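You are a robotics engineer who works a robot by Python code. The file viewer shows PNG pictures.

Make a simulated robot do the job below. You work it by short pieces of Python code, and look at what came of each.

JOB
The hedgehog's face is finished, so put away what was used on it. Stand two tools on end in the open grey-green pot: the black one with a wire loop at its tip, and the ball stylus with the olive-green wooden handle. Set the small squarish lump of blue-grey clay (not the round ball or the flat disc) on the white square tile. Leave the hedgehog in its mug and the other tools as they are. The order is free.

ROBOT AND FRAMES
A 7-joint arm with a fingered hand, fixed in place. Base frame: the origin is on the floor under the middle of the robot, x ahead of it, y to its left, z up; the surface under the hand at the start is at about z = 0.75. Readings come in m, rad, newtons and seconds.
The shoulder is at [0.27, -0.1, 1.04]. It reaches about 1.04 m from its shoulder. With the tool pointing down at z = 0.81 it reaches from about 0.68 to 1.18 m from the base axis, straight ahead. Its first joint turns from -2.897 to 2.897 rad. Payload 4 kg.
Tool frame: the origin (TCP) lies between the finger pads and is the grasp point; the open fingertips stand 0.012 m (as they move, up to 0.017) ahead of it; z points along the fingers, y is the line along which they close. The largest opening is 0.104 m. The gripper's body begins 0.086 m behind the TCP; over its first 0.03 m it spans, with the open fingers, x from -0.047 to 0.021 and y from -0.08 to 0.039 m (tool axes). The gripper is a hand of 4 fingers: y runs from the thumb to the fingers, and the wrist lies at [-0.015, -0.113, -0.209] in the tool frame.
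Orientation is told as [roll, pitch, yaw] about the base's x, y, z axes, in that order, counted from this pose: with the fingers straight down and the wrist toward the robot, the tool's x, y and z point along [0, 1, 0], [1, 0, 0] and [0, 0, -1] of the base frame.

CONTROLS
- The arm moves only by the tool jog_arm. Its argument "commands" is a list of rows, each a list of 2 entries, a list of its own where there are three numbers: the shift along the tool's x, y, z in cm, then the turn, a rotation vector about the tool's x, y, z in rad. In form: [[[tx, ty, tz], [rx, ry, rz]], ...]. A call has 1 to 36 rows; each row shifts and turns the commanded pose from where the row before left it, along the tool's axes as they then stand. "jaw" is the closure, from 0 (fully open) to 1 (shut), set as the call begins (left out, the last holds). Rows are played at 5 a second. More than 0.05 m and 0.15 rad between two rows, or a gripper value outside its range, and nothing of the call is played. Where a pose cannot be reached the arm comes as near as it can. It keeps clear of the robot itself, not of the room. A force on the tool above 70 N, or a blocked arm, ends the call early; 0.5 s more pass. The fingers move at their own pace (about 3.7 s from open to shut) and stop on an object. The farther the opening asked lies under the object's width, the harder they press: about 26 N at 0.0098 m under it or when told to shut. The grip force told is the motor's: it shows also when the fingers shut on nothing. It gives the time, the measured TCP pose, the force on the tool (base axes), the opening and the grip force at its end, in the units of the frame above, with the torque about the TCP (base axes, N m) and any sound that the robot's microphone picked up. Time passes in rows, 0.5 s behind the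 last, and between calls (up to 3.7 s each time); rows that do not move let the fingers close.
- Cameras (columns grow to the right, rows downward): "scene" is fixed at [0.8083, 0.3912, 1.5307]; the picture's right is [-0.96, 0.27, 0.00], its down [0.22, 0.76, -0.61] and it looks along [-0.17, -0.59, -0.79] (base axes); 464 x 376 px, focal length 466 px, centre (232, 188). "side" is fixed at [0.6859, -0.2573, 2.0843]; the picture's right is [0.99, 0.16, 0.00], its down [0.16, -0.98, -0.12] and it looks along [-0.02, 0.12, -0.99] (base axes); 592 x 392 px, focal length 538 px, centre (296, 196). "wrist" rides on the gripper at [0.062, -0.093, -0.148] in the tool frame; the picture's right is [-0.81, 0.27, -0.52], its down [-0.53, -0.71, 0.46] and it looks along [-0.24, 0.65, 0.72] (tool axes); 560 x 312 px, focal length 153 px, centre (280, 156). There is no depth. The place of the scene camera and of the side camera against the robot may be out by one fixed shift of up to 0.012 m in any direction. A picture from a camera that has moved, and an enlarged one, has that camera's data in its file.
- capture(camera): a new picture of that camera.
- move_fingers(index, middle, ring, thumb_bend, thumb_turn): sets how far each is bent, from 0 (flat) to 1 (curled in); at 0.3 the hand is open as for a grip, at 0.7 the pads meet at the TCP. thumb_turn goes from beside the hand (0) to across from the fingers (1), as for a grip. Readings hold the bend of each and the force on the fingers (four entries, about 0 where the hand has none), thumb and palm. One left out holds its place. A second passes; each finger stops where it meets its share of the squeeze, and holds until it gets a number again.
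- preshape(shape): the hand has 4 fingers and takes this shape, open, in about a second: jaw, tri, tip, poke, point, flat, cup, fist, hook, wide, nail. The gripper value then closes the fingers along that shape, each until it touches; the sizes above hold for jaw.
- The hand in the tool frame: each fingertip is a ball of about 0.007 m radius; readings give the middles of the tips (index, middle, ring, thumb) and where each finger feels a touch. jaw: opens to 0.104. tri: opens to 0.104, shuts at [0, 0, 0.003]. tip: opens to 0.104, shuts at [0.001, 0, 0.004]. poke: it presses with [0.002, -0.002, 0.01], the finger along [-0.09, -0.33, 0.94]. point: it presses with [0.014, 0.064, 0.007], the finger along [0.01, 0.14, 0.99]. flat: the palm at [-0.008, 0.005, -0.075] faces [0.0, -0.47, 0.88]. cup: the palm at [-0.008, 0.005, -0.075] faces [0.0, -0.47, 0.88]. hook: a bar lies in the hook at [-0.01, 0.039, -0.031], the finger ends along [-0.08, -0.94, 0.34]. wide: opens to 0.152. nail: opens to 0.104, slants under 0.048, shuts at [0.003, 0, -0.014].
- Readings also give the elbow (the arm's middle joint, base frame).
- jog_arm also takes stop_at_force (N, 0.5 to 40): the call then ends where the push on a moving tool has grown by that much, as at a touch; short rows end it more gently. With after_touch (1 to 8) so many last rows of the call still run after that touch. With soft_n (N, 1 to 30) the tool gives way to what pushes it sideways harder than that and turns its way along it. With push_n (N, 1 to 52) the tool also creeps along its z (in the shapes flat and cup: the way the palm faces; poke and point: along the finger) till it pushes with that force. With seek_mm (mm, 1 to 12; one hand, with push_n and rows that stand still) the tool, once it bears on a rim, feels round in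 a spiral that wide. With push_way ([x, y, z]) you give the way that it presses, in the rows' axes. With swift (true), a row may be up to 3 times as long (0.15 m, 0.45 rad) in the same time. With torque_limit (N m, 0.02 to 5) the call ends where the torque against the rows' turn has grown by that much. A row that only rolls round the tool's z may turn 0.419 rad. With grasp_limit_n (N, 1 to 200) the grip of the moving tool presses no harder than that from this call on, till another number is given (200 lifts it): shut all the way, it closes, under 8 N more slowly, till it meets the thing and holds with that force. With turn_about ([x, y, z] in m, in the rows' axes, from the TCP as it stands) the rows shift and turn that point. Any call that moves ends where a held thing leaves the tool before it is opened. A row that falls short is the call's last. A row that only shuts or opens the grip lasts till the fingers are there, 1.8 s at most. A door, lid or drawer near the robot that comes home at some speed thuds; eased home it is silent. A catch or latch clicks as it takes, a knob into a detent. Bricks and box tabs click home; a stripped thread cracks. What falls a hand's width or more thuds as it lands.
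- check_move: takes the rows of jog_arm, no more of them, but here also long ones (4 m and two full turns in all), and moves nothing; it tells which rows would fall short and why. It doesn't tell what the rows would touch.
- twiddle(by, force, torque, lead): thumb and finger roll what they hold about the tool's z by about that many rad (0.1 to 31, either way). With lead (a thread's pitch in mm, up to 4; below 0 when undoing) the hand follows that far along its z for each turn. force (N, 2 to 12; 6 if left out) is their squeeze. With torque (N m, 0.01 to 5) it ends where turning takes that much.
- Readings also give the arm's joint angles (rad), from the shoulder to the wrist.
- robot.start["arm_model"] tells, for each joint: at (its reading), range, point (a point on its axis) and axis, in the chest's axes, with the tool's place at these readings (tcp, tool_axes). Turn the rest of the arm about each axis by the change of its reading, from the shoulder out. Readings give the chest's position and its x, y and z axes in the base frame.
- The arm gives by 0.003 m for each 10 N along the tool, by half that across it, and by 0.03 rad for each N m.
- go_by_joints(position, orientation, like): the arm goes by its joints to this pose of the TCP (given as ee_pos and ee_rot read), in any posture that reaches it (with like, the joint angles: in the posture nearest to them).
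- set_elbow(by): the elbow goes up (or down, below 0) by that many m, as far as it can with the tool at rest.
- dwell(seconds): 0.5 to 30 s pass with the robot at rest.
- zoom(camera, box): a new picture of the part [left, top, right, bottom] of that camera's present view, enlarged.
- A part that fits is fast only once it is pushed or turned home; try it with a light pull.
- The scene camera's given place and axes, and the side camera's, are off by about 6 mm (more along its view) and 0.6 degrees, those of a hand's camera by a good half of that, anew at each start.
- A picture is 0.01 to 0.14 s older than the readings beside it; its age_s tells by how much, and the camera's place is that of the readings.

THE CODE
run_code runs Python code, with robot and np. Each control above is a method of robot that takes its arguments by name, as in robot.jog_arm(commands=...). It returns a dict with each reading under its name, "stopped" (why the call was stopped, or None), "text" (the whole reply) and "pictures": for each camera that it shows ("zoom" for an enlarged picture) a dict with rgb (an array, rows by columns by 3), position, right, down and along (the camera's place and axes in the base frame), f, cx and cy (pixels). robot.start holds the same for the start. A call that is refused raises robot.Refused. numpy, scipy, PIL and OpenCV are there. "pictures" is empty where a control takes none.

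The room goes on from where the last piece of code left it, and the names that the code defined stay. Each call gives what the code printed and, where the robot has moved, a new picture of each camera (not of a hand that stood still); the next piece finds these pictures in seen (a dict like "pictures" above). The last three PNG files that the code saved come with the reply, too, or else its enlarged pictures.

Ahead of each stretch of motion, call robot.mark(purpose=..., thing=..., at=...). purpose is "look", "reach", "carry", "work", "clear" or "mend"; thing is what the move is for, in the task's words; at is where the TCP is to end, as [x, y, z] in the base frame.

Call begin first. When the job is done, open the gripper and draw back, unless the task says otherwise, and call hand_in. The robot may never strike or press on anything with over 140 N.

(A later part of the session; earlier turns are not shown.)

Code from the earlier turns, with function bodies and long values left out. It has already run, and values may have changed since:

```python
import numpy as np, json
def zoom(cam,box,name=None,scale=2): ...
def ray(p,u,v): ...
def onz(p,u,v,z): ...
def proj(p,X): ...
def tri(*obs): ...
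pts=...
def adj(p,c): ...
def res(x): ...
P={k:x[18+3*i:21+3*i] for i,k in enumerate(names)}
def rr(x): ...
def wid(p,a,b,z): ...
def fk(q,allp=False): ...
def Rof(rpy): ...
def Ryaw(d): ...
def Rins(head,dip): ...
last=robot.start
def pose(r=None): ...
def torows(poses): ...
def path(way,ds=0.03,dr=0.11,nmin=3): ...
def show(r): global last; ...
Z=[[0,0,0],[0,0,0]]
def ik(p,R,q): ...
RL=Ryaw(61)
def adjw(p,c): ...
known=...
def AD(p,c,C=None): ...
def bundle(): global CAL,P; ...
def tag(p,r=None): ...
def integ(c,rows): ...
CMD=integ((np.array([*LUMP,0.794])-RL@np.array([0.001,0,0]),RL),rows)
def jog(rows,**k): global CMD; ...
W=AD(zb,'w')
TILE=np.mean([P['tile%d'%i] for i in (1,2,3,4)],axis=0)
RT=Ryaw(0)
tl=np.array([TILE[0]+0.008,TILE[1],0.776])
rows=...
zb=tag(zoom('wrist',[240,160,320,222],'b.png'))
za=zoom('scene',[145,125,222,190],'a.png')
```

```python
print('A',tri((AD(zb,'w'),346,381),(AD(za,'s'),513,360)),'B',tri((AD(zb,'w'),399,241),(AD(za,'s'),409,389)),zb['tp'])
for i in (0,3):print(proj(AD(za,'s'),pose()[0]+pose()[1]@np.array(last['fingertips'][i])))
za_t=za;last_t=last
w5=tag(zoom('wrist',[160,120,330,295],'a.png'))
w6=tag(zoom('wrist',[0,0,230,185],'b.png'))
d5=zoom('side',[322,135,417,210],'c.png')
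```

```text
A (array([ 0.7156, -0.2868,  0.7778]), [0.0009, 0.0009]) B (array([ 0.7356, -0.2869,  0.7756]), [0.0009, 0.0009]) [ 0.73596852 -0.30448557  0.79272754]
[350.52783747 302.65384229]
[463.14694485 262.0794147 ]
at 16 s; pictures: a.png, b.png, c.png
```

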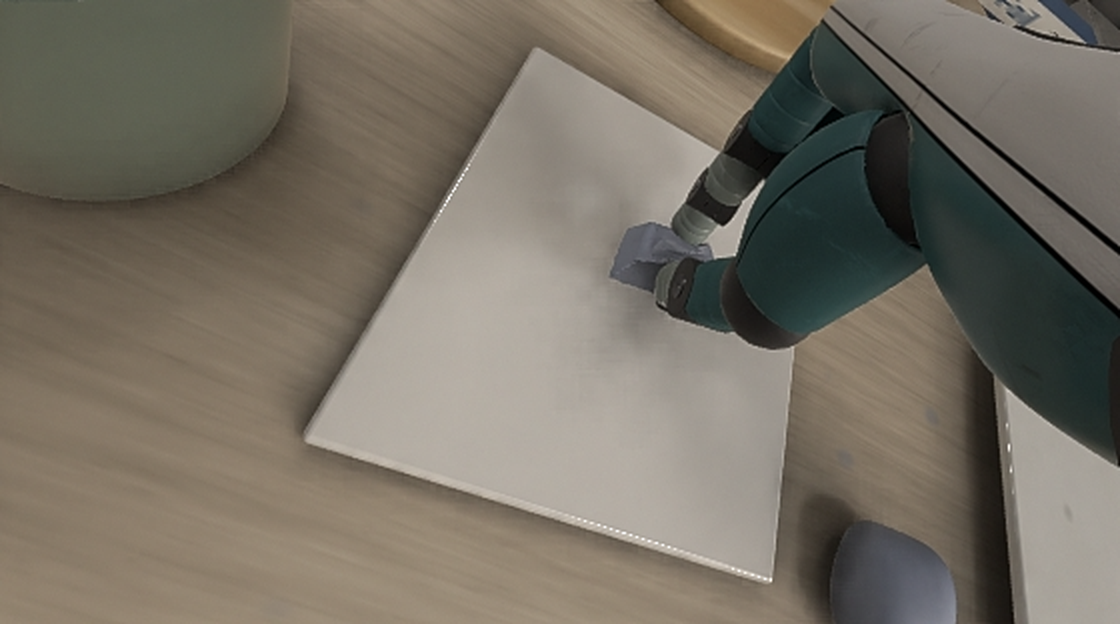

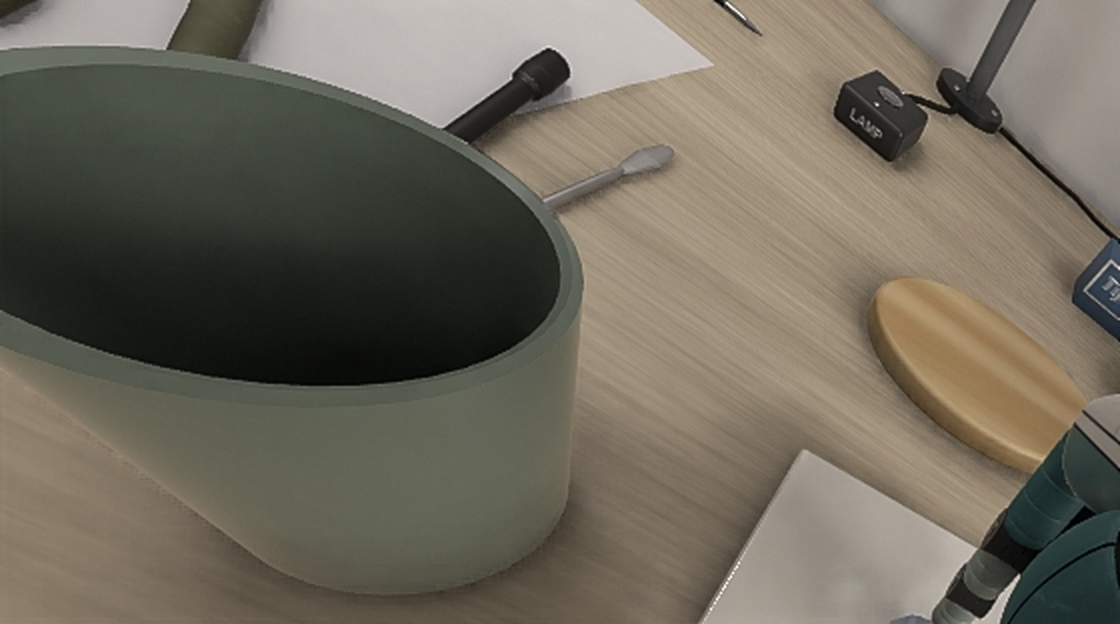

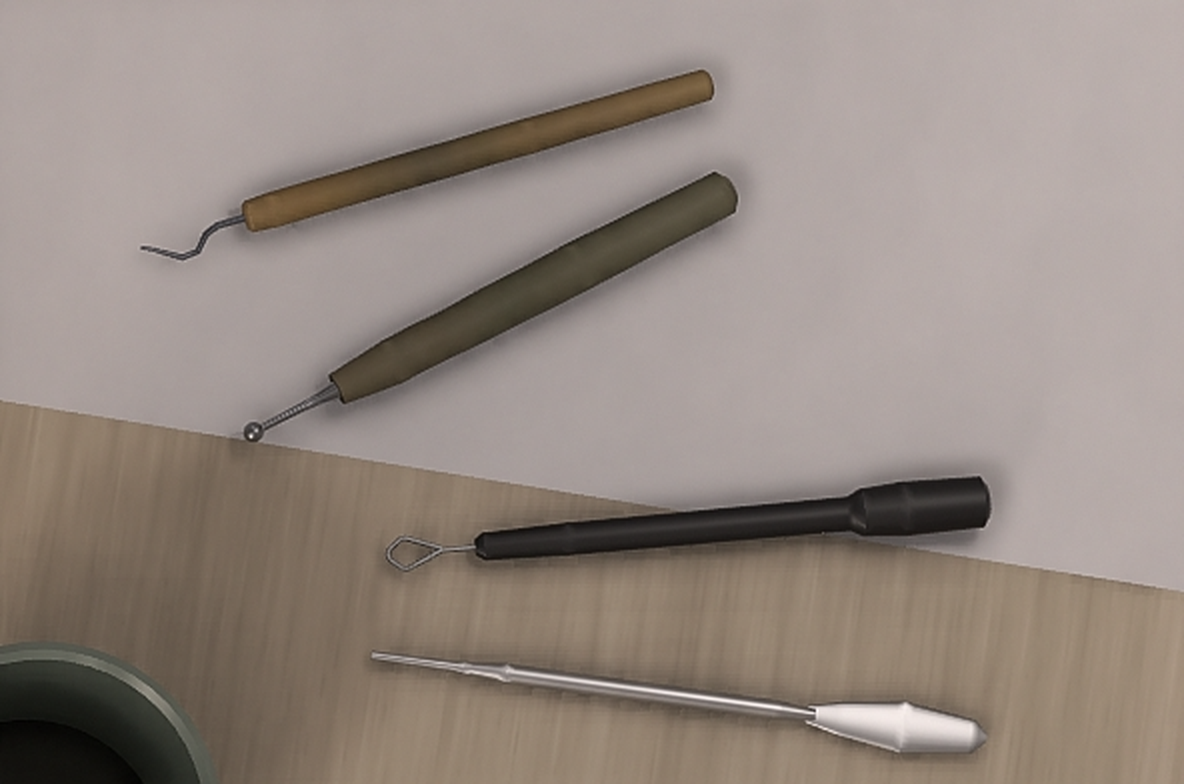

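```python
pts['tile1'].append((w5,306,434,'w'));pts['tile2'].append((w5,772,580,'w'));pts['tile4'].append((w5,536,47,'w'))
pts['paper_corner'].append((w6,714,66,'w'))
pts['ball'].append((d5,253,432,'d'));pts['sty_neck'].append((d5,336,388,'d'))
pt,Rt=pose(last_t)
known.append((za_t,358,285,'s',pt+Rt@np.array(last_t['fingertips'][0]),0.0015))
known.append((za_t,470,250,'s',pt+Rt@np.array(last_t['fingertips'][3]),0.0015))
Pold=P;bundle()
for k in P:print(k,P[k].round(4),(P[k]-Pold.get(k,P[k])).round(4))
zt=np.mean([P['tile%d'%i][2] for i in (1,2,3,4)])
zl=np.mean([tri((AD(zb,'w'),346,381),(AD(za,'s'),513,360))[0][2],tri((AD(zb,'w'),399,241),(AD(za,'s'),409,389))[0][2]])
gap=float(np.clip(zl-zt,0.015,0.019));print(zt,zl,gap)
rows,_=path([CMD,(CMD[0]-[0,0,gap],RT)],ds=0.005)
jog(rows,stop_at_force=2.5)
robot.mark(purpose='clear',thing='small squarish lump of blue-grey clay',at=(CMD[0]+[0,0,0.05]).tolist())
jog([Z]*3,jaw=0.58)
zb=tag(zoom('wrist',[240,160,320,222],'b.png'));za=zoom('scene',[145,125,222,190],'a.png')
```

```text
[[-0.0044 -0.0019 -0.0027 -0.0022 -0.0041  0.0044]
 [ 0.0033 -0.0001  0.0016  0.0025  0.0042  0.0035]
 [-0.0001 -0.0019 -0.0026 -0.0004  0.0046 -0.0044]] 21.11386037801971 [ 0.2  0.3  0.7 -0.2  0.9 -0.  -0.6  0.8 -0.5  0.1 -0.6 -0.3 -0.4 -0.3
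 -0.6  0.6  1.1 -0.   0.5  0.5  0.8  0.7 -0.  -0.3 -0.4 -0.1  0.7 -0.6]
ball [ 0.7468 -0.0335  0.7571] [ 0.0007  0.0005 -0.0013]
sty_neck [ 0.765  -0.0197  0.7584] [ 0.0006 -0.     -0.0022]
sty_butt [0.8495 0.0429 0.7583] [ 0.0008  0.0006 -0.0011]
loop_tip [ 0.7832 -0.0572  0.7525] [ 0.0008  0.0005 -0.0014]
blk_neck [ 0.8036 -0.0518  0.7541] [ 0.0008  0.0005 -0.0014]
blk_butt [ 0.9209 -0.0219  0.7591] [ 0.0009  0.0005 -0.0014]
spat_tip [ 0.7829 -0.0815  0.7531] [ 0.0008  0.0005 -0.0015]
spat_butt [ 0.9293 -0.0771  0.7538] [ 0.0009  0.0005 -0.0015]
hook_neck [0.7372 0.0183 0.7559] [ 0.0007  0.0005 -0.0011]
hook_butt [0.8421 0.0679 0.7567] [ 0.0007  0.0006 -0.0009]
lumpA [0.7954 0.0992 0.7517] [ 0.0007  0.0006 -0.0009]
lumpB [0.8071 0.1148 0.7516] [ 0.0007  0.0006 -0.0009]
lumpCt [0.8294 0.104  0.7626] [ 0.0007  0.0005 -0.0009]
lumpDt [0.8269 0.0892 0.7613] [ 0.0007  0.0005 -0.0009]
lumpEt [0.8174 0.0884 0.7626] [ 0.0007  0.0005 -0.0009]
lumpAt [0.8013 0.0992 0.7619] [ 0.0007  0.0005 -0.0008]
lumpBt [0.8103 0.1118 0.7613] [ 0.0007  0.0006 -0.0008]
tile1 [ 0.6506 -0.2354  0.7569] [ 0.0008  0.0004 -0.0021]
tile2 [ 0.6607 -0.3834  0.7564] [ 0.0008  0.0001 -0.003 ]
tile3 [ 0.808  -0.3732  0.7565] [ 0.001   0.0002 -0.0029]
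tile4 [ 0.7983 -0.2252  0.7569] [ 0.0008  0.0003 -0.0025]
dark_end [0.7565 0.1047 0.7575] [ 0.0007  0.0005 -0.0007]
paper_corner [ 1.041  -0.0352  0.7507] [ 0.001   0.0006 -0.0017]
0.7566728549210325 0.77415 0.01747714507896747
time: 17.3
ee_pos: [0.7368, -0.3042, 0.7744]
ee_rot: [-0.001, -0.001, 0.002]
ft_force: [-0.1, 0.3, 2.5]
wrist_torque: [0.01, -0.03, 0.01]
gripper_width: 0.0031
grasp_force: 1.6
shape: tip
bend: [0.67, 0.96, 0.98, 0.63, 1.0]
finger forces: [0.0, 0.0, 0.1, 0.0, 0.0, 0.0]
fingertips: [[0.002, 0.0053, 0.004], [-0.0093, -0.0024, -0.0519], [-0.025, -0.0067, -0.0598], [-0.0014, -0.0173, 0.003]]
joint angles: [1.26, 0.915, 0.853, 2.257, 0.518, -0.38, -1.354]
elbow: [0.4071, -0.4264, 1.2768]
joints allow a turn about the tool's z of: [6.283, -3.665]
chest position: [0.2717, -0.0012, 1.0393]
chest axes: [[1.0, 0.0, -0.0016], [0.0, 1.0, 0.0018], [0.0016, -0.0018, 1.0]]
stopped: None | meas-cmd [0.0003 0.0003 0.0019] [-0.001 -0.001  0.002]
time: 18.9
ee_pos: [0.7368, -0.3039, 0.7739]
ee_rot: [-0.001, -0.001, 0.002]
ft_force: [0.1, 0.8, -0.2]
mean force: [-0.22, -0.13, 0.31]
wrist_torque: [-0.02, -0.03, 0.0]
gripper_width: 0.044
grasp_force: 0.1
shape: tip
bend: [0.53, 0.93, 0.95, 0.53, 1.0]
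finger forces: [0.0, 0.0, 0.2, 0.0, 0.0, 0.0]
fingertips: [[0.0005, 0.0287, 0.0045], [-0.0088, -0.004, -0.0471], [-0.0258, -0.0067, -0.0564], [-0.0001, -0.03, 0.0033]]
joint angles: [1.26, 0.916, 0.853, 2.257, 0.518, -0.382, -1.354]
elbow: [0.4076, -0.4286, 1.2779]
joints allow a turn about the tool's z of: [6.283, -3.665]
chest position: [0.2718, -0.0012, 1.0393]
chest axes: [[1.0, 0.0, -0.0016], [0.0, 1.0, 0.0019], [0.0016, -0.0019, 1.0]]
stopped: None | meas-cmd [0.0003 0.0006 0.0014] [-0.001 -0.001  0.002]
at 19 s; pictures: scene, wrist, side, b.png, a.png
```

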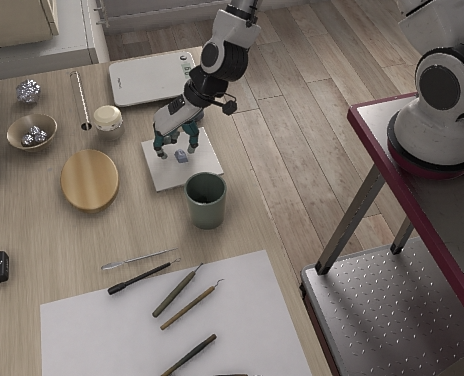

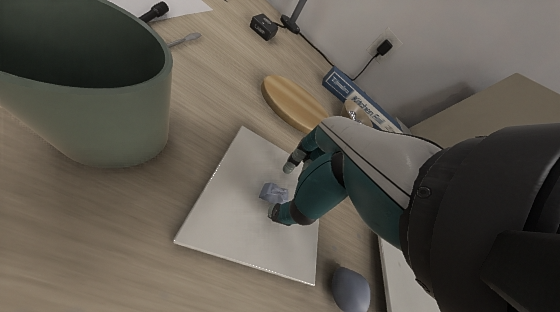

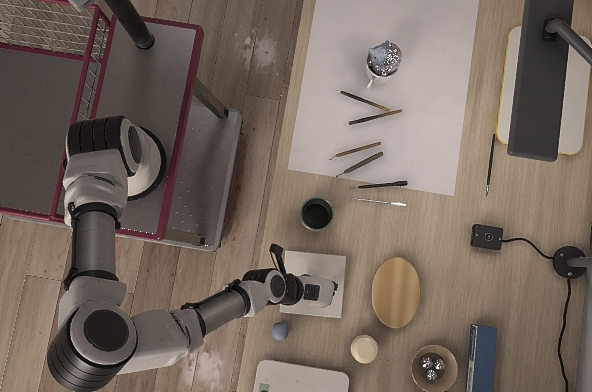

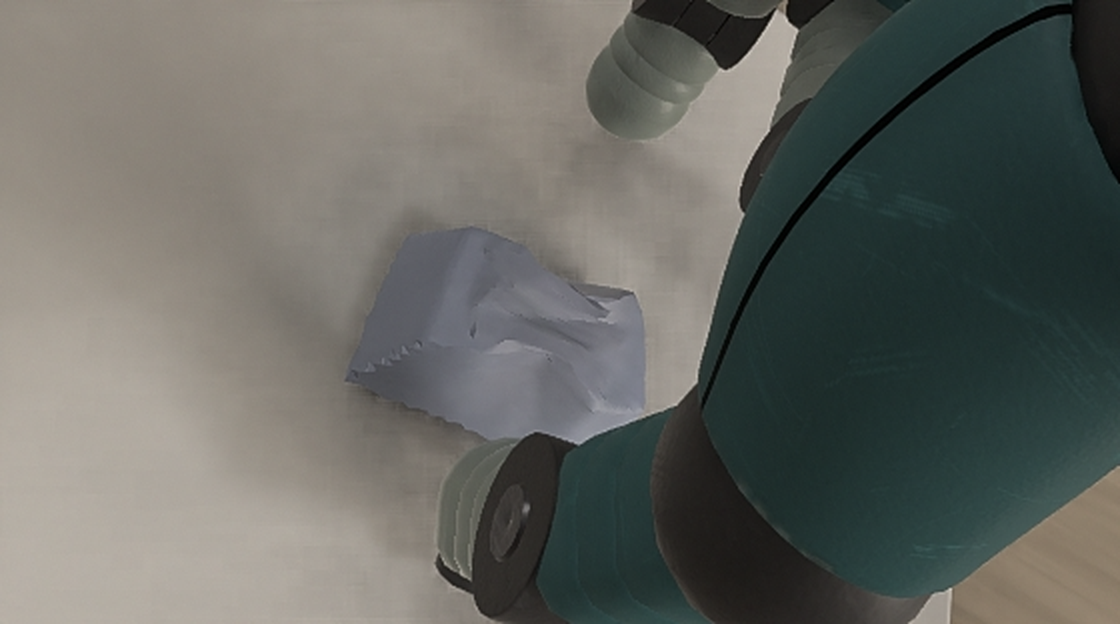

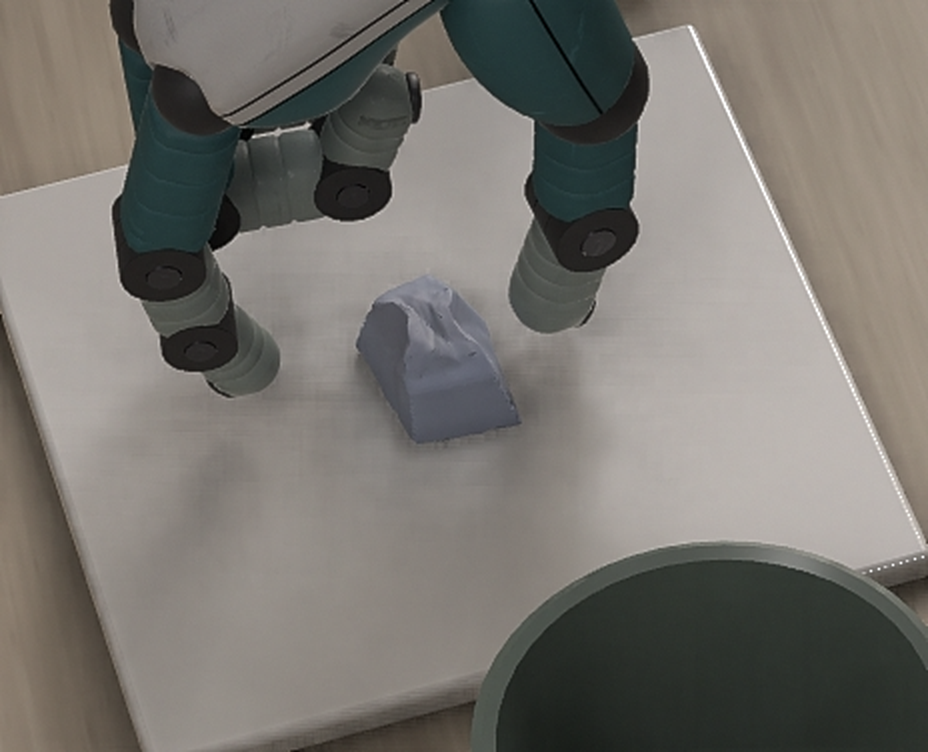

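```python
D5=AD(d5,'d')
sb=onz(D5,731,189,0.7575);sn=onz(D5,336,388,0.7575)
us=(sb-sn)/np.linalg.norm(sb-sn);ys=np.degrees(np.arctan2(us[1],us[0]))-90
gs=sb-0.089*us;RS=Ryaw(ys);print(sb,sn,ys,gs)
rows,_=path([CMD,(CMD[0]+[0.002,0.002,0.03],RT),(CMD[0]+[0.012,0.015,0.075],Ryaw(-4))],ds=0.025)
robot.mark(purpose='clear',thing='small squarish lump of blue-grey clay',at=integ(CMD,rows)[0].tolist())
jog(rows)
hs=np.array([gs[0],gs[1],0.785])-RS@[0.002,0,0]
robot.mark(purpose='reach',thing='ball stylus with the olive-green wooden handle',at=[hs[0],hs[1],0.755])
show(robot.preshape(shape='nail'))
rows,_=path([CMD,([0.785,-0.19,0.895],Ryaw(-22)),([0.787,-0.06,0.875],Ryaw(-46)),(hs+[0,0,0.03],RS),(hs,RS)])
print(len(rows),robot.check_move(commands=rows)['text'])
jog(rows,jaw=0.79,grasp_limit_n=5)
zb=tag(zoom('wrist',[215,135,345,235],'b.png'));za=zoom('scene',[140,240,240,330],'a.png')
```

```text
[0.85085854 0.04269108 0.7575    ] [ 0.7647582  -0.01997911  0.7575    ] -53.950104185762115 [ 0.77890161 -0.00968449  0.7575    ]
time: 20.5
ee_pos: [0.749, -0.2892, 0.8492]
ee_rot: [-0.002, 0.001, -0.074]
ft_force: [-0.3, 0.0, -0.2]
wrist_torque: [0.01, -0.01, 0.01]
gripper_width: 0.044
grasp_force: 0.0
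shape: tip
bend: [0.53, 0.93, 0.95, 0.53, 1.0]
finger forces: [0.0, 0.0, 0.0, 0.0, 0.0, 0.0]
fingertips: [[0.0005, 0.0287, 0.0045], [-0.0088, -0.004, -0.0471], [-0.0258, -0.0067, -0.0564], [-0.0001, -0.03, 0.0033]]
joint angles: [1.206, 0.684, 0.869, 2.269, 0.723, -0.284, -1.306]
elbow: [0.3985, -0.3556, 1.3504]
joints allow a turn about the tool's z of: [6.283, -3.665]
chest position: [0.2718, -0.001, 1.0393]
chest axes: [[1.0, -0.0001, -0.0016], [0.0001, 1.0, 0.0016], [0.0016, -0.0016, 1.0]]
stopped: None | meas-cmd [0.0005 0.0003 0.0017] [-0.002  0.001 -0.004]
time: 21.4
ee_pos: [0.749, -0.2891, 0.849]
ee_rot: [-0.002, 0.001, -0.074]
ft_force: [-0.2, -0.6, 0.7]
wrist_torque: [-0.02, 0.01, 0.01]
gripper_width: 0.0929
grasp_force: 0.1
shape: nail
bend: [0.33, 0.93, 0.95, 0.35, 0.98]
finger forces: [0.0, 0.0, 0.0, 0.0, 0.0, 0.1]
fingertips: [[0.0001, 0.0542, 0.0039], [-0.0088, -0.004, -0.0471], [-0.0258, -0.0067, -0.0564], [0.0002, -0.0593, 0.0005]]
joint angles: [1.206, 0.686, 0.869, 2.269, 0.723, -0.284, -1.307]
elbow: [0.3969, -0.3552, 1.3507]
chest position: [0.2718, -0.001, 1.0393]
chest axes: [[1.0, 0.0, -0.0016], [0.0, 1.0, 0.0017], [0.0016, -0.0017, 1.0]]
14 every row is in reach
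fingertips at the last pose, as now bent (base frame): [[0.81, -0.055, 0.783], [0.768, -0.013, 0.834], [0.754, -0.02, 0.843], [0.743, 0.037, 0.785]]
time: 24.7
ee_pos: [0.7797, -0.0103, 0.7871]
ee_rot: [0.0, 0.0, -0.939]
ft_force: [0.1, 0.1, -0.2]
wrist_torque: [0.01, 0.01, 0.0]
gripper_width: 0.0227
grasp_force: 0.2
shape: nail
bend: [0.72, 0.93, 0.95, 0.5, 1.0]
finger forces: [0.0, 0.1, 0.1, 0.0, 0.0, 0.0]
fingertips: [[0.003, 0.0177, -0.0137], [-0.0092, -0.0029, -0.0478], [-0.0247, -0.0073, -0.0551], [0.0015, -0.0185, -0.0158]]
joint angles: [0.22, 0.867, 0.756, 2.117, 1.51, -1.143, -0.51]
elbow: [0.6127, -0.1501, 1.2927]
joints allow a turn about the tool's z of: [4.887, -5.236]
chest position: [0.272, -0.0009, 1.0389]
chest axes: [[1.0, 0.0001, -0.0019], [-0.0001, 1.0, 0.0007], [0.0019, -0.0007, 1.0]]
stopped: None | meas-cmd [0.0024 0.0006 0.0021] [ 0.    -0.     0.003]
at 25 s; pictures: scene, wrist, side, b.png, a.png
```

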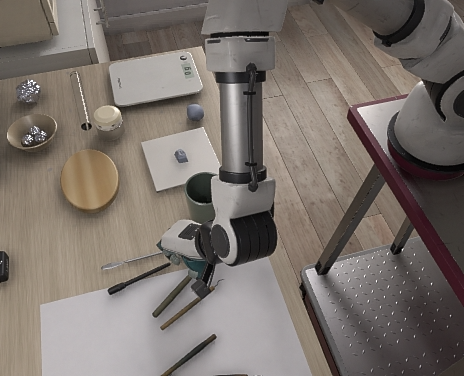

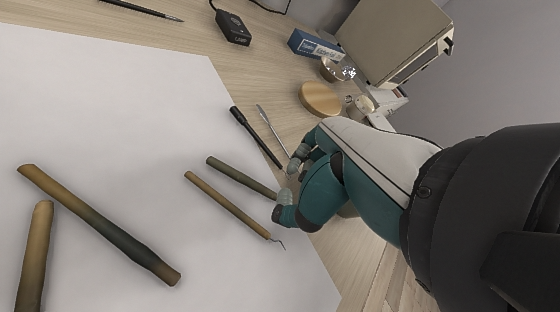

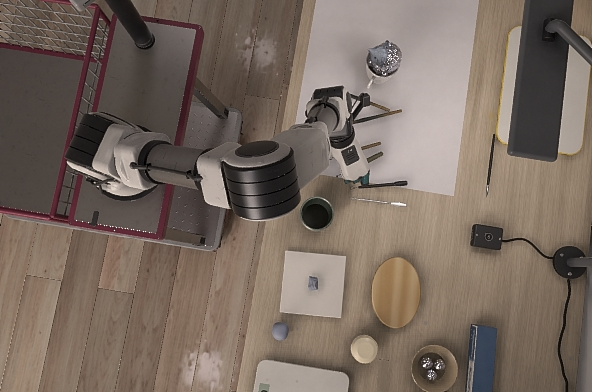

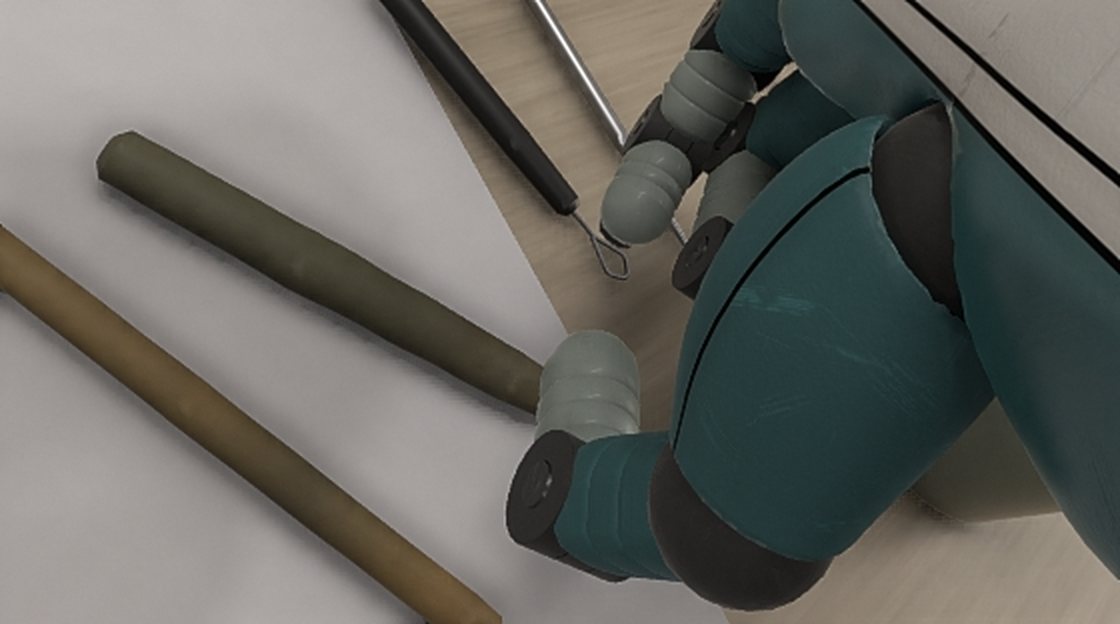

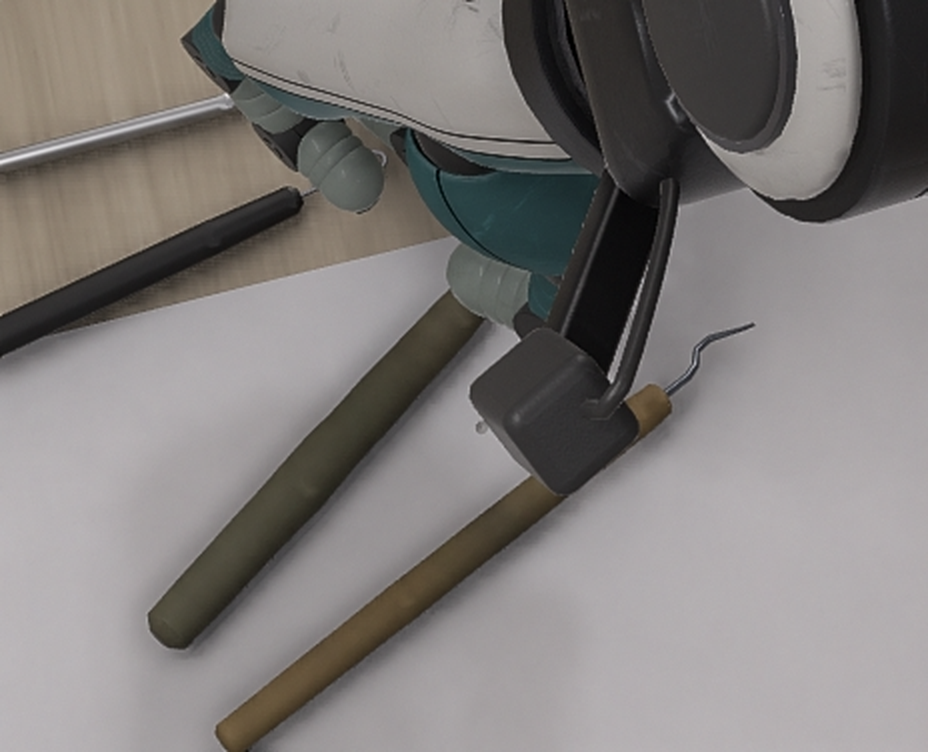

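```python
W=AD(zb,'w');T=lambda X,w=None:((w or zb)['tR'].T@(X-(w or zb)['tp'])).round(4)
print(zb['tp'],CMD[0])
for i in (0,3):print(proj(W,zb['tp']+zb['tR']@np.array(last['fingertips'][i])).round())
for uv in [(115,156),(310,263),(420,326),(520,380)]:print('sty',T(onz(W,*uv,0.7573)),onz(W,*uv,0.7573).round(4))
for uv in [(20,275),(200,418),(440,603)]:print('hook',T(onz(W,*uv,0.756)))
def onplane(w,uv,axis,val):
    o,d=ray(AD(w,'w'),*uv);o=w['tR'].T@(o-w['tp']);d=w['tR'].T@d
    return (o+d*(val-o[axis])/d[axis]).round(4)
print('thumb joint',onplane(zb,(538,482),0,0.011),'index joint',onplane(zb,(645,122),0,0.012))
print('blk neck',onz(W,569,205,0.7545),'loop',onz(W,623,278,0.7525))
SA=AD(za,'s')
for i in (0,3):print(proj(SA,pose()[0]+pose()[1]@np.array(last['fingertips'][i])).round())
print('tips tri',tri((W,635,210),(SA,357,183)),tri((W,596,372),(SA,474,270)))
print([ (pose()[0]+pose()[1]@np.array(last['fingertips'][i])).round(4) for i in (0,3)])
```

```text
[ 0.77795542 -0.01008122  0.78736199] [ 0.7772846  -0.01086147  0.785     ]
[630. 211.]
[595. 379.]
sty [ 0.0882 -0.0028  0.0301] [0.8476 0.044  0.7573]
sty [ 0.0465 -0.0021  0.0301] [0.8143 0.019  0.7573]
sty [ 0.0206 -0.0023  0.0301] [0.7932 0.0039 0.7573]
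sty [-0.0043 -0.0017  0.0301] [ 0.7734 -0.0112  0.7573]
hook [ 0.0885 -0.0301  0.0314]
hook [ 0.0501 -0.0377  0.0314]
hook [-0.0041 -0.0476  0.0314]
thumb joint [ 0.011  -0.0428 -0.0266] index joint [ 0.012   0.0257 -0.0278]
blk neck [ 0.80360108 -0.04996253  0.7545    ] loop [ 0.78162704 -0.05507138  0.7525    ]
[353. 194.]
[487. 280.]
tips tri (array([ 0.791 , -0.0273,  0.7974]), [0.0001, 0.0001]) (array([ 0.7701, -0.0021,  0.7942]), [0.0015, 0.0015])
[array([ 0.7926, -0.0228,  0.8008]), array([0.77  , 0.0055, 0.8029])]
at 25 s; pictures: none, as the robot has not moved
```

```python
g=CMD[0]+RS@[-0.002,-0.0013,0]; g[2]=0.7492
robot.mark(purpose='reach',thing='ball stylus with the olive-green wooden handle',at=[g[0],g[1],0.746])
rows,_=path([CMD,(g+[0,0,0.016],RS),(g,RS)],ds=0.006)
jog(rows,stop_at_force=3)
jog([Z]*3,push_n=3)
zb=tag(zoom('wrist',[240,150,330,225],'b.png'));za=zoom('scene',[150,245,225,310],'a.png')
```

```text
time: 26.9
ee_pos: [0.775, -0.0111, 0.7512]
ee_rot: [0.0, 0.0, -0.939]
ft_force: [0.1, 0.0, 0.3]
wrist_torque: [0.02, 0.0, -0.02]
gripper_width: 0.0227
grasp_force: 0.2
shape: nail
bend: [0.72, 0.93, 0.95, 0.5, 1.0]
finger forces: [0.0, 0.0, 0.0, 0.1, 0.1, 0.0]
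fingertips: [[0.003, 0.0177, -0.0137], [-0.0092, -0.0029, -0.0478], [-0.0247, -0.0073, -0.0551], [0.0015, -0.0185, -0.0158]]
joint angles: [0.188, 0.935, 0.707, 2.114, 1.442, -1.138, -0.438]
elbow: [0.6277, -0.1434, 1.2682]
joints allow a turn about the tool's z of: [4.887, -5.236]
chest position: [0.272, -0.001, 1.0389]
chest axes: [[1.0, 0.0, -0.0019], [0.0, 1.0, 0.0007], [0.0019, -0.0007, 1.0]]
stopped: None | meas-cmd [ 0.0001 -0.0001  0.002 ] [ 0.    -0.     0.003]
time: 27.7
ee_pos: [0.7757, -0.0106, 0.7481]
ee_rot: [0.0, 0.0, -0.939]
ft_force: [-0.4, 0.4, 0.3]
mean force: [-0.1, 0.13, 0.13]
wrist_torque: [0.04, -0.05, 0.03]
gripper_width: 0.0227
grasp_force: 0.0
shape: nail
bend: [0.72, 0.93, 0.95, 0.5, 1.0]
finger forces: [0.0, 0.0, 0.0, 0.1, 0.0, 0.1]
fingertips: [[0.003, 0.0177, -0.0137], [-0.0092, -0.0029, -0.0478], [-0.0247, -0.0073, -0.0551], [0.0015, -0.0185, -0.0158]]
joint angles: [0.185, 0.942, 0.703, 2.112, 1.438, -1.138, -0.435]
elbow: [0.6282, -0.1422, 1.2668]
joints allow a turn about the tool's z of: [4.887, -5.236]
chest position: [0.272, -0.001, 1.0389]
chest axes: [[1.0, 0.0, -0.0019], [0.0, 1.0, 0.0006], [0.0019, -0.0006, 1.0]]
stopped: None | meas-cmd [ 0.0008  0.0004 -0.0011] [ 0.    -0.     0.003]
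at 28 s; pictures: scene, wrist, side, b.png, a.png
```

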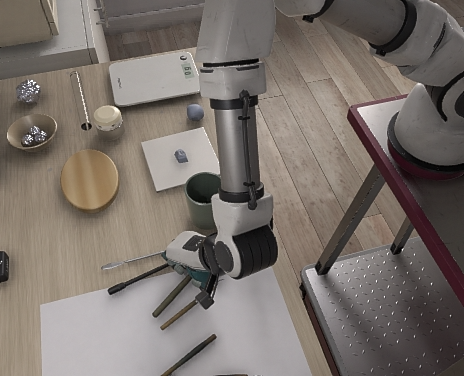

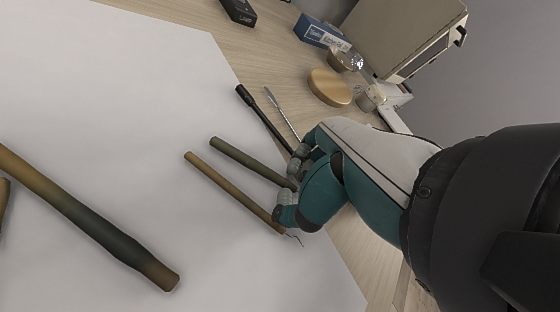

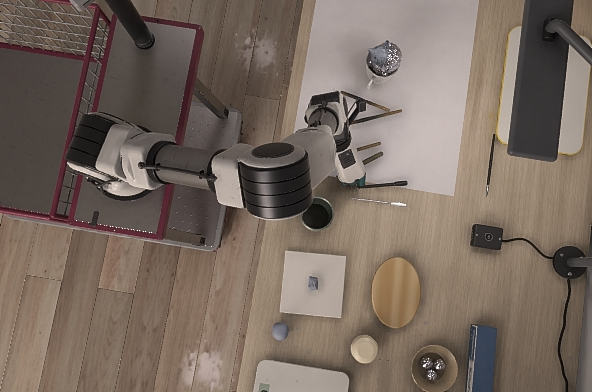

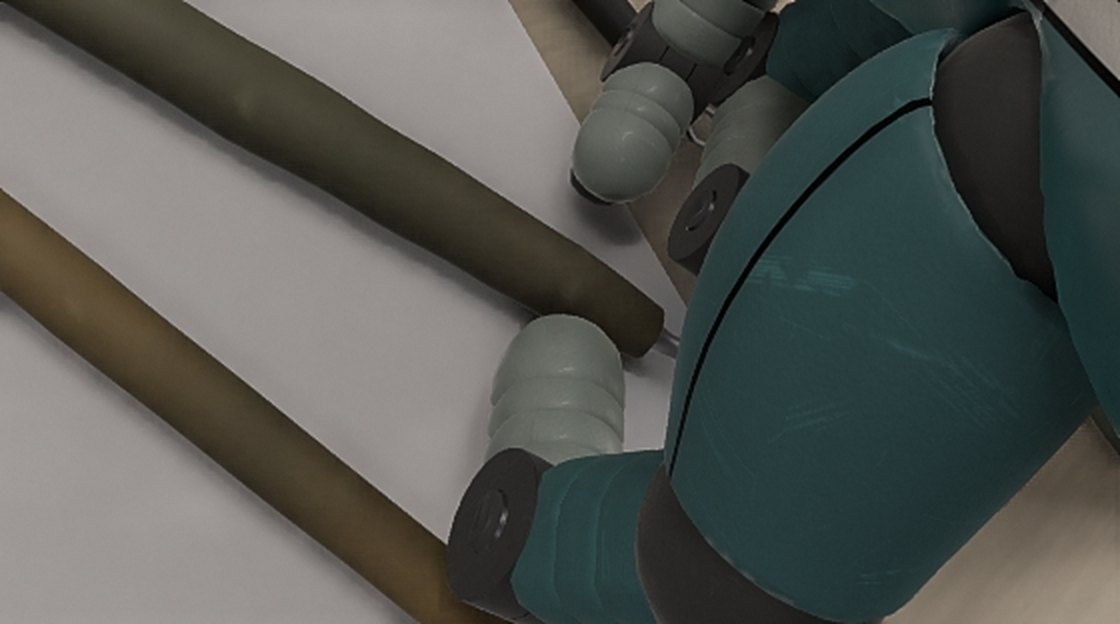

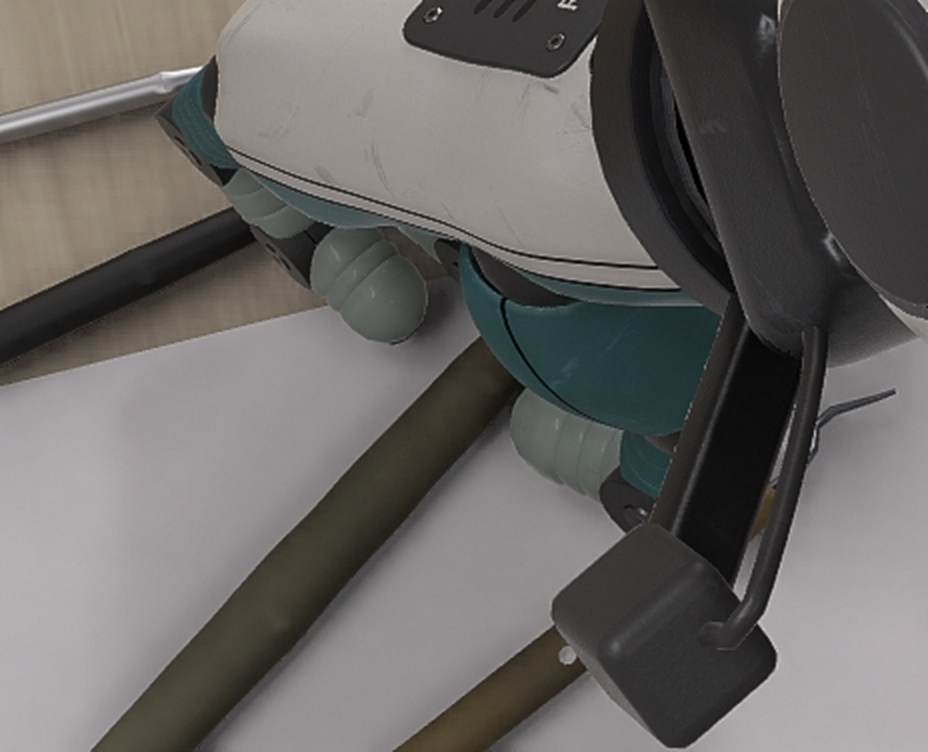

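```python
r=jog([Z]*6,push_n=3)
if r['ft_force'][2]>1.5:
    jog([Z]*5,jaw=1.0,grasp_limit_n=5,push_n=3)
zb=tag(zoom('wrist',[240,150,330,225],'b.png'));za=zoom('scene',[150,245,225,310],'a.png')
```

```text
time: 29.2
ee_pos: [0.7754, -0.0108, 0.7467]
ee_rot: [0.0, 0.005, -0.939]
ft_force: [0.0, -0.7, 4.4]
mean force: [0.18, -0.5, 2.09]
wrist_torque: [0.16, 0.07, 0.02]
gripper_width: 0.0226
grasp_force: 0.1
shape: nail
bend: [0.72, 0.93, 0.95, 0.5, 1.0]
finger forces: [0.0, 0.0, 0.0, 0.1, 3.5, 0.0]
fingertips: [[0.003, 0.0177, -0.0137], [-0.0092, -0.0029, -0.0478], [-0.0247, -0.0073, -0.0551], [0.0018, -0.0182, -0.0154]]
touch: [-, -, -, [0.0004, -0.0435, -0.0118]]
joint angles: [0.187, 0.946, 0.702, 2.112, 1.435, -1.133, -0.433]
elbow: [0.6287, -0.1404, 1.2633]
joints allow a turn about the tool's z of: [4.887, -5.236]
chest position: [0.2719, -0.0011, 1.0389]
chest axes: [[1.0, 0.0, -0.0018], [0.0, 1.0, 0.0007], [0.0018, -0.0007, 1.0]]
stopped: None | meas-cmd [ 0.0005  0.0002 -0.0025] [0.004 0.003 0.003]
time: 32.0
ee_pos: [0.7754, -0.0108, 0.7445]
ee_rot: [0.0, 0.0, -0.938]
ft_force: [-0.3, 0.4, 3.4]
mean force: [0.07, -0.03, 3.54]
wrist_torque: [-0.01, 0.0, -0.03]
gripper_width: 0.0044
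grasp_force: 4.9
shape: nail
bend: [0.75, 1.0, 1.0, 0.5, 1.0]
finger forces: [6.7, 0.0, 0.0, 0.1, 7.6, 0.0]
fingertips: [[0.0044, 0.0064, -0.0133], [-0.0082, -0.0031, -0.0575], [-0.0249, -0.0059, -0.0627], [0.0023, -0.0134, -0.0154]]
touch: [[0.0037, 0.0034, -0.0133], -, -, [0.0037, -0.0078, -0.014]]
joint angles: [0.182, 0.951, 0.696, 2.112, 1.428, -1.136, -0.426]
elbow: [0.6327, -0.1434, 1.263]
joints allow a turn about the tool's z of: [4.887, -5.236]
chest position: [0.2719, -0.001, 1.0389]
chest axes: [[1.0, 0.0, -0.0018], [0.0, 1.0, 0.0007], [0.0018, -0.0007, 1.0]]
stopped: None | meas-cmd [ 0.0005  0.0002 -0.0047] [ 0.    -0.     0.004]
at 33 s; pictures: scene, wrist, side, b.png, a.png
```

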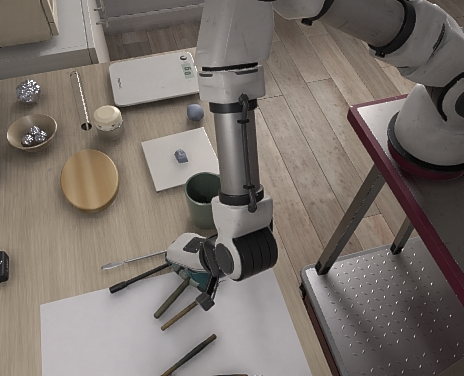

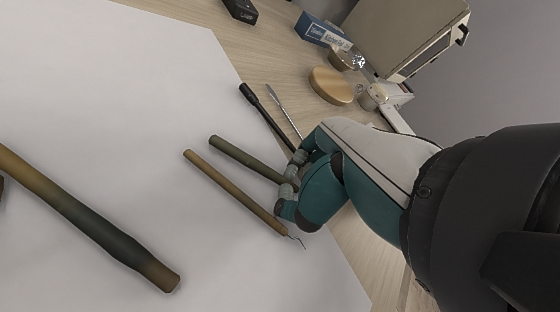

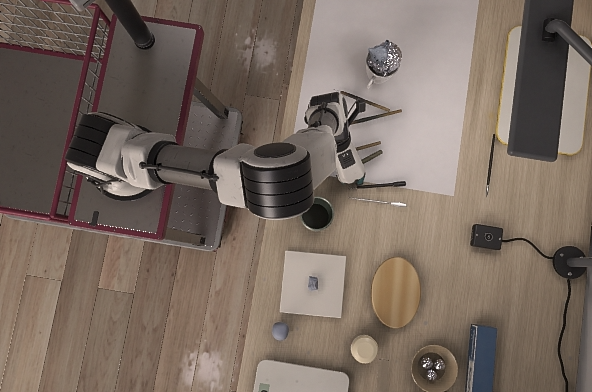

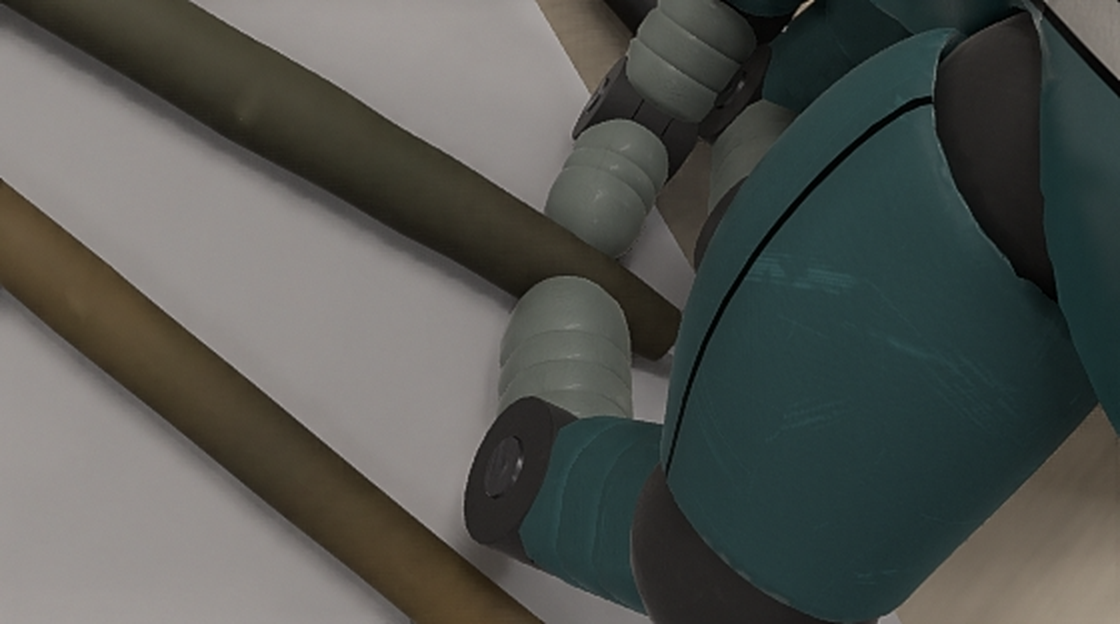

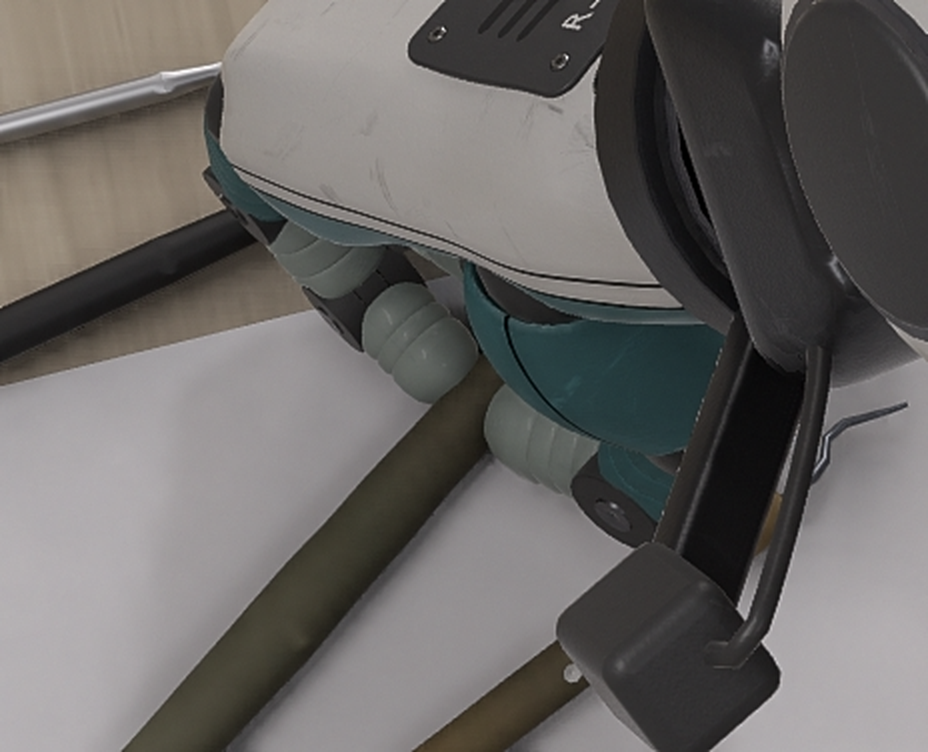

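```python
CMD=(np.array([CMD[0][0],CMD[0][1],0.7445-0.003]),CMD[1])
robot.mark(purpose='carry',thing='ball stylus with the olive-green wooden handle',at=[0.70,-0.16,0.855])
jog([[[0,0,-0.4],[0,0,0]]]+[[[0,0,-0.8],[0,0,0]]]*6)
zb=tag(zoom('wrist',[190,120,330,235],'b.png'));za=zoom('scene',[120,225,240,335],'a.png');zd=zoom('side',[280,30,480,240],'c.png')
```

```text
time: 34.3
ee_pos: [0.776, -0.0107, 0.7954]
ee_rot: [0.0, 0.0, -0.938]
ft_force: [-0.2, 0.2, 0.7]
wrist_torque: [0.02, 0.02, 0.01]
gripper_width: 0.0036
grasp_force: 4.7
shape: nail
bend: [0.75, 1.0, 1.0, 0.5, 1.0]
finger forces: [5.4, 0.0, 0.0, 0.0, 5.5, 0.1]
fingertips: [[0.0044, 0.0064, -0.0133], [-0.0082, -0.0031, -0.0575], [-0.0249, -0.0059, -0.0627], [0.0023, -0.0134, -0.0154]]
touch: [[0.0036, 0.003, -0.0124], -, -, [0.0028, -0.0075, -0.013]]
joint angles: [0.211, 0.834, 0.744, 2.133, 1.531, -1.121, -0.515]
elbow: [0.6004, -0.1451, 1.3042]
joints allow a turn about the tool's z of: [4.887, -5.236]
chest position: [0.2719, -0.001, 1.0389]
chest axes: [[1.0, 0.0, -0.0018], [0.0, 1.0, 0.0007], [0.0018, -0.0007, 1.0]]
stopped: None | meas-cmd [0.0011 0.0003 0.0019] [ 0.    -0.     0.004]
at 34 s; pictures: scene, wrist, side, b.png, a.png, c.png
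```

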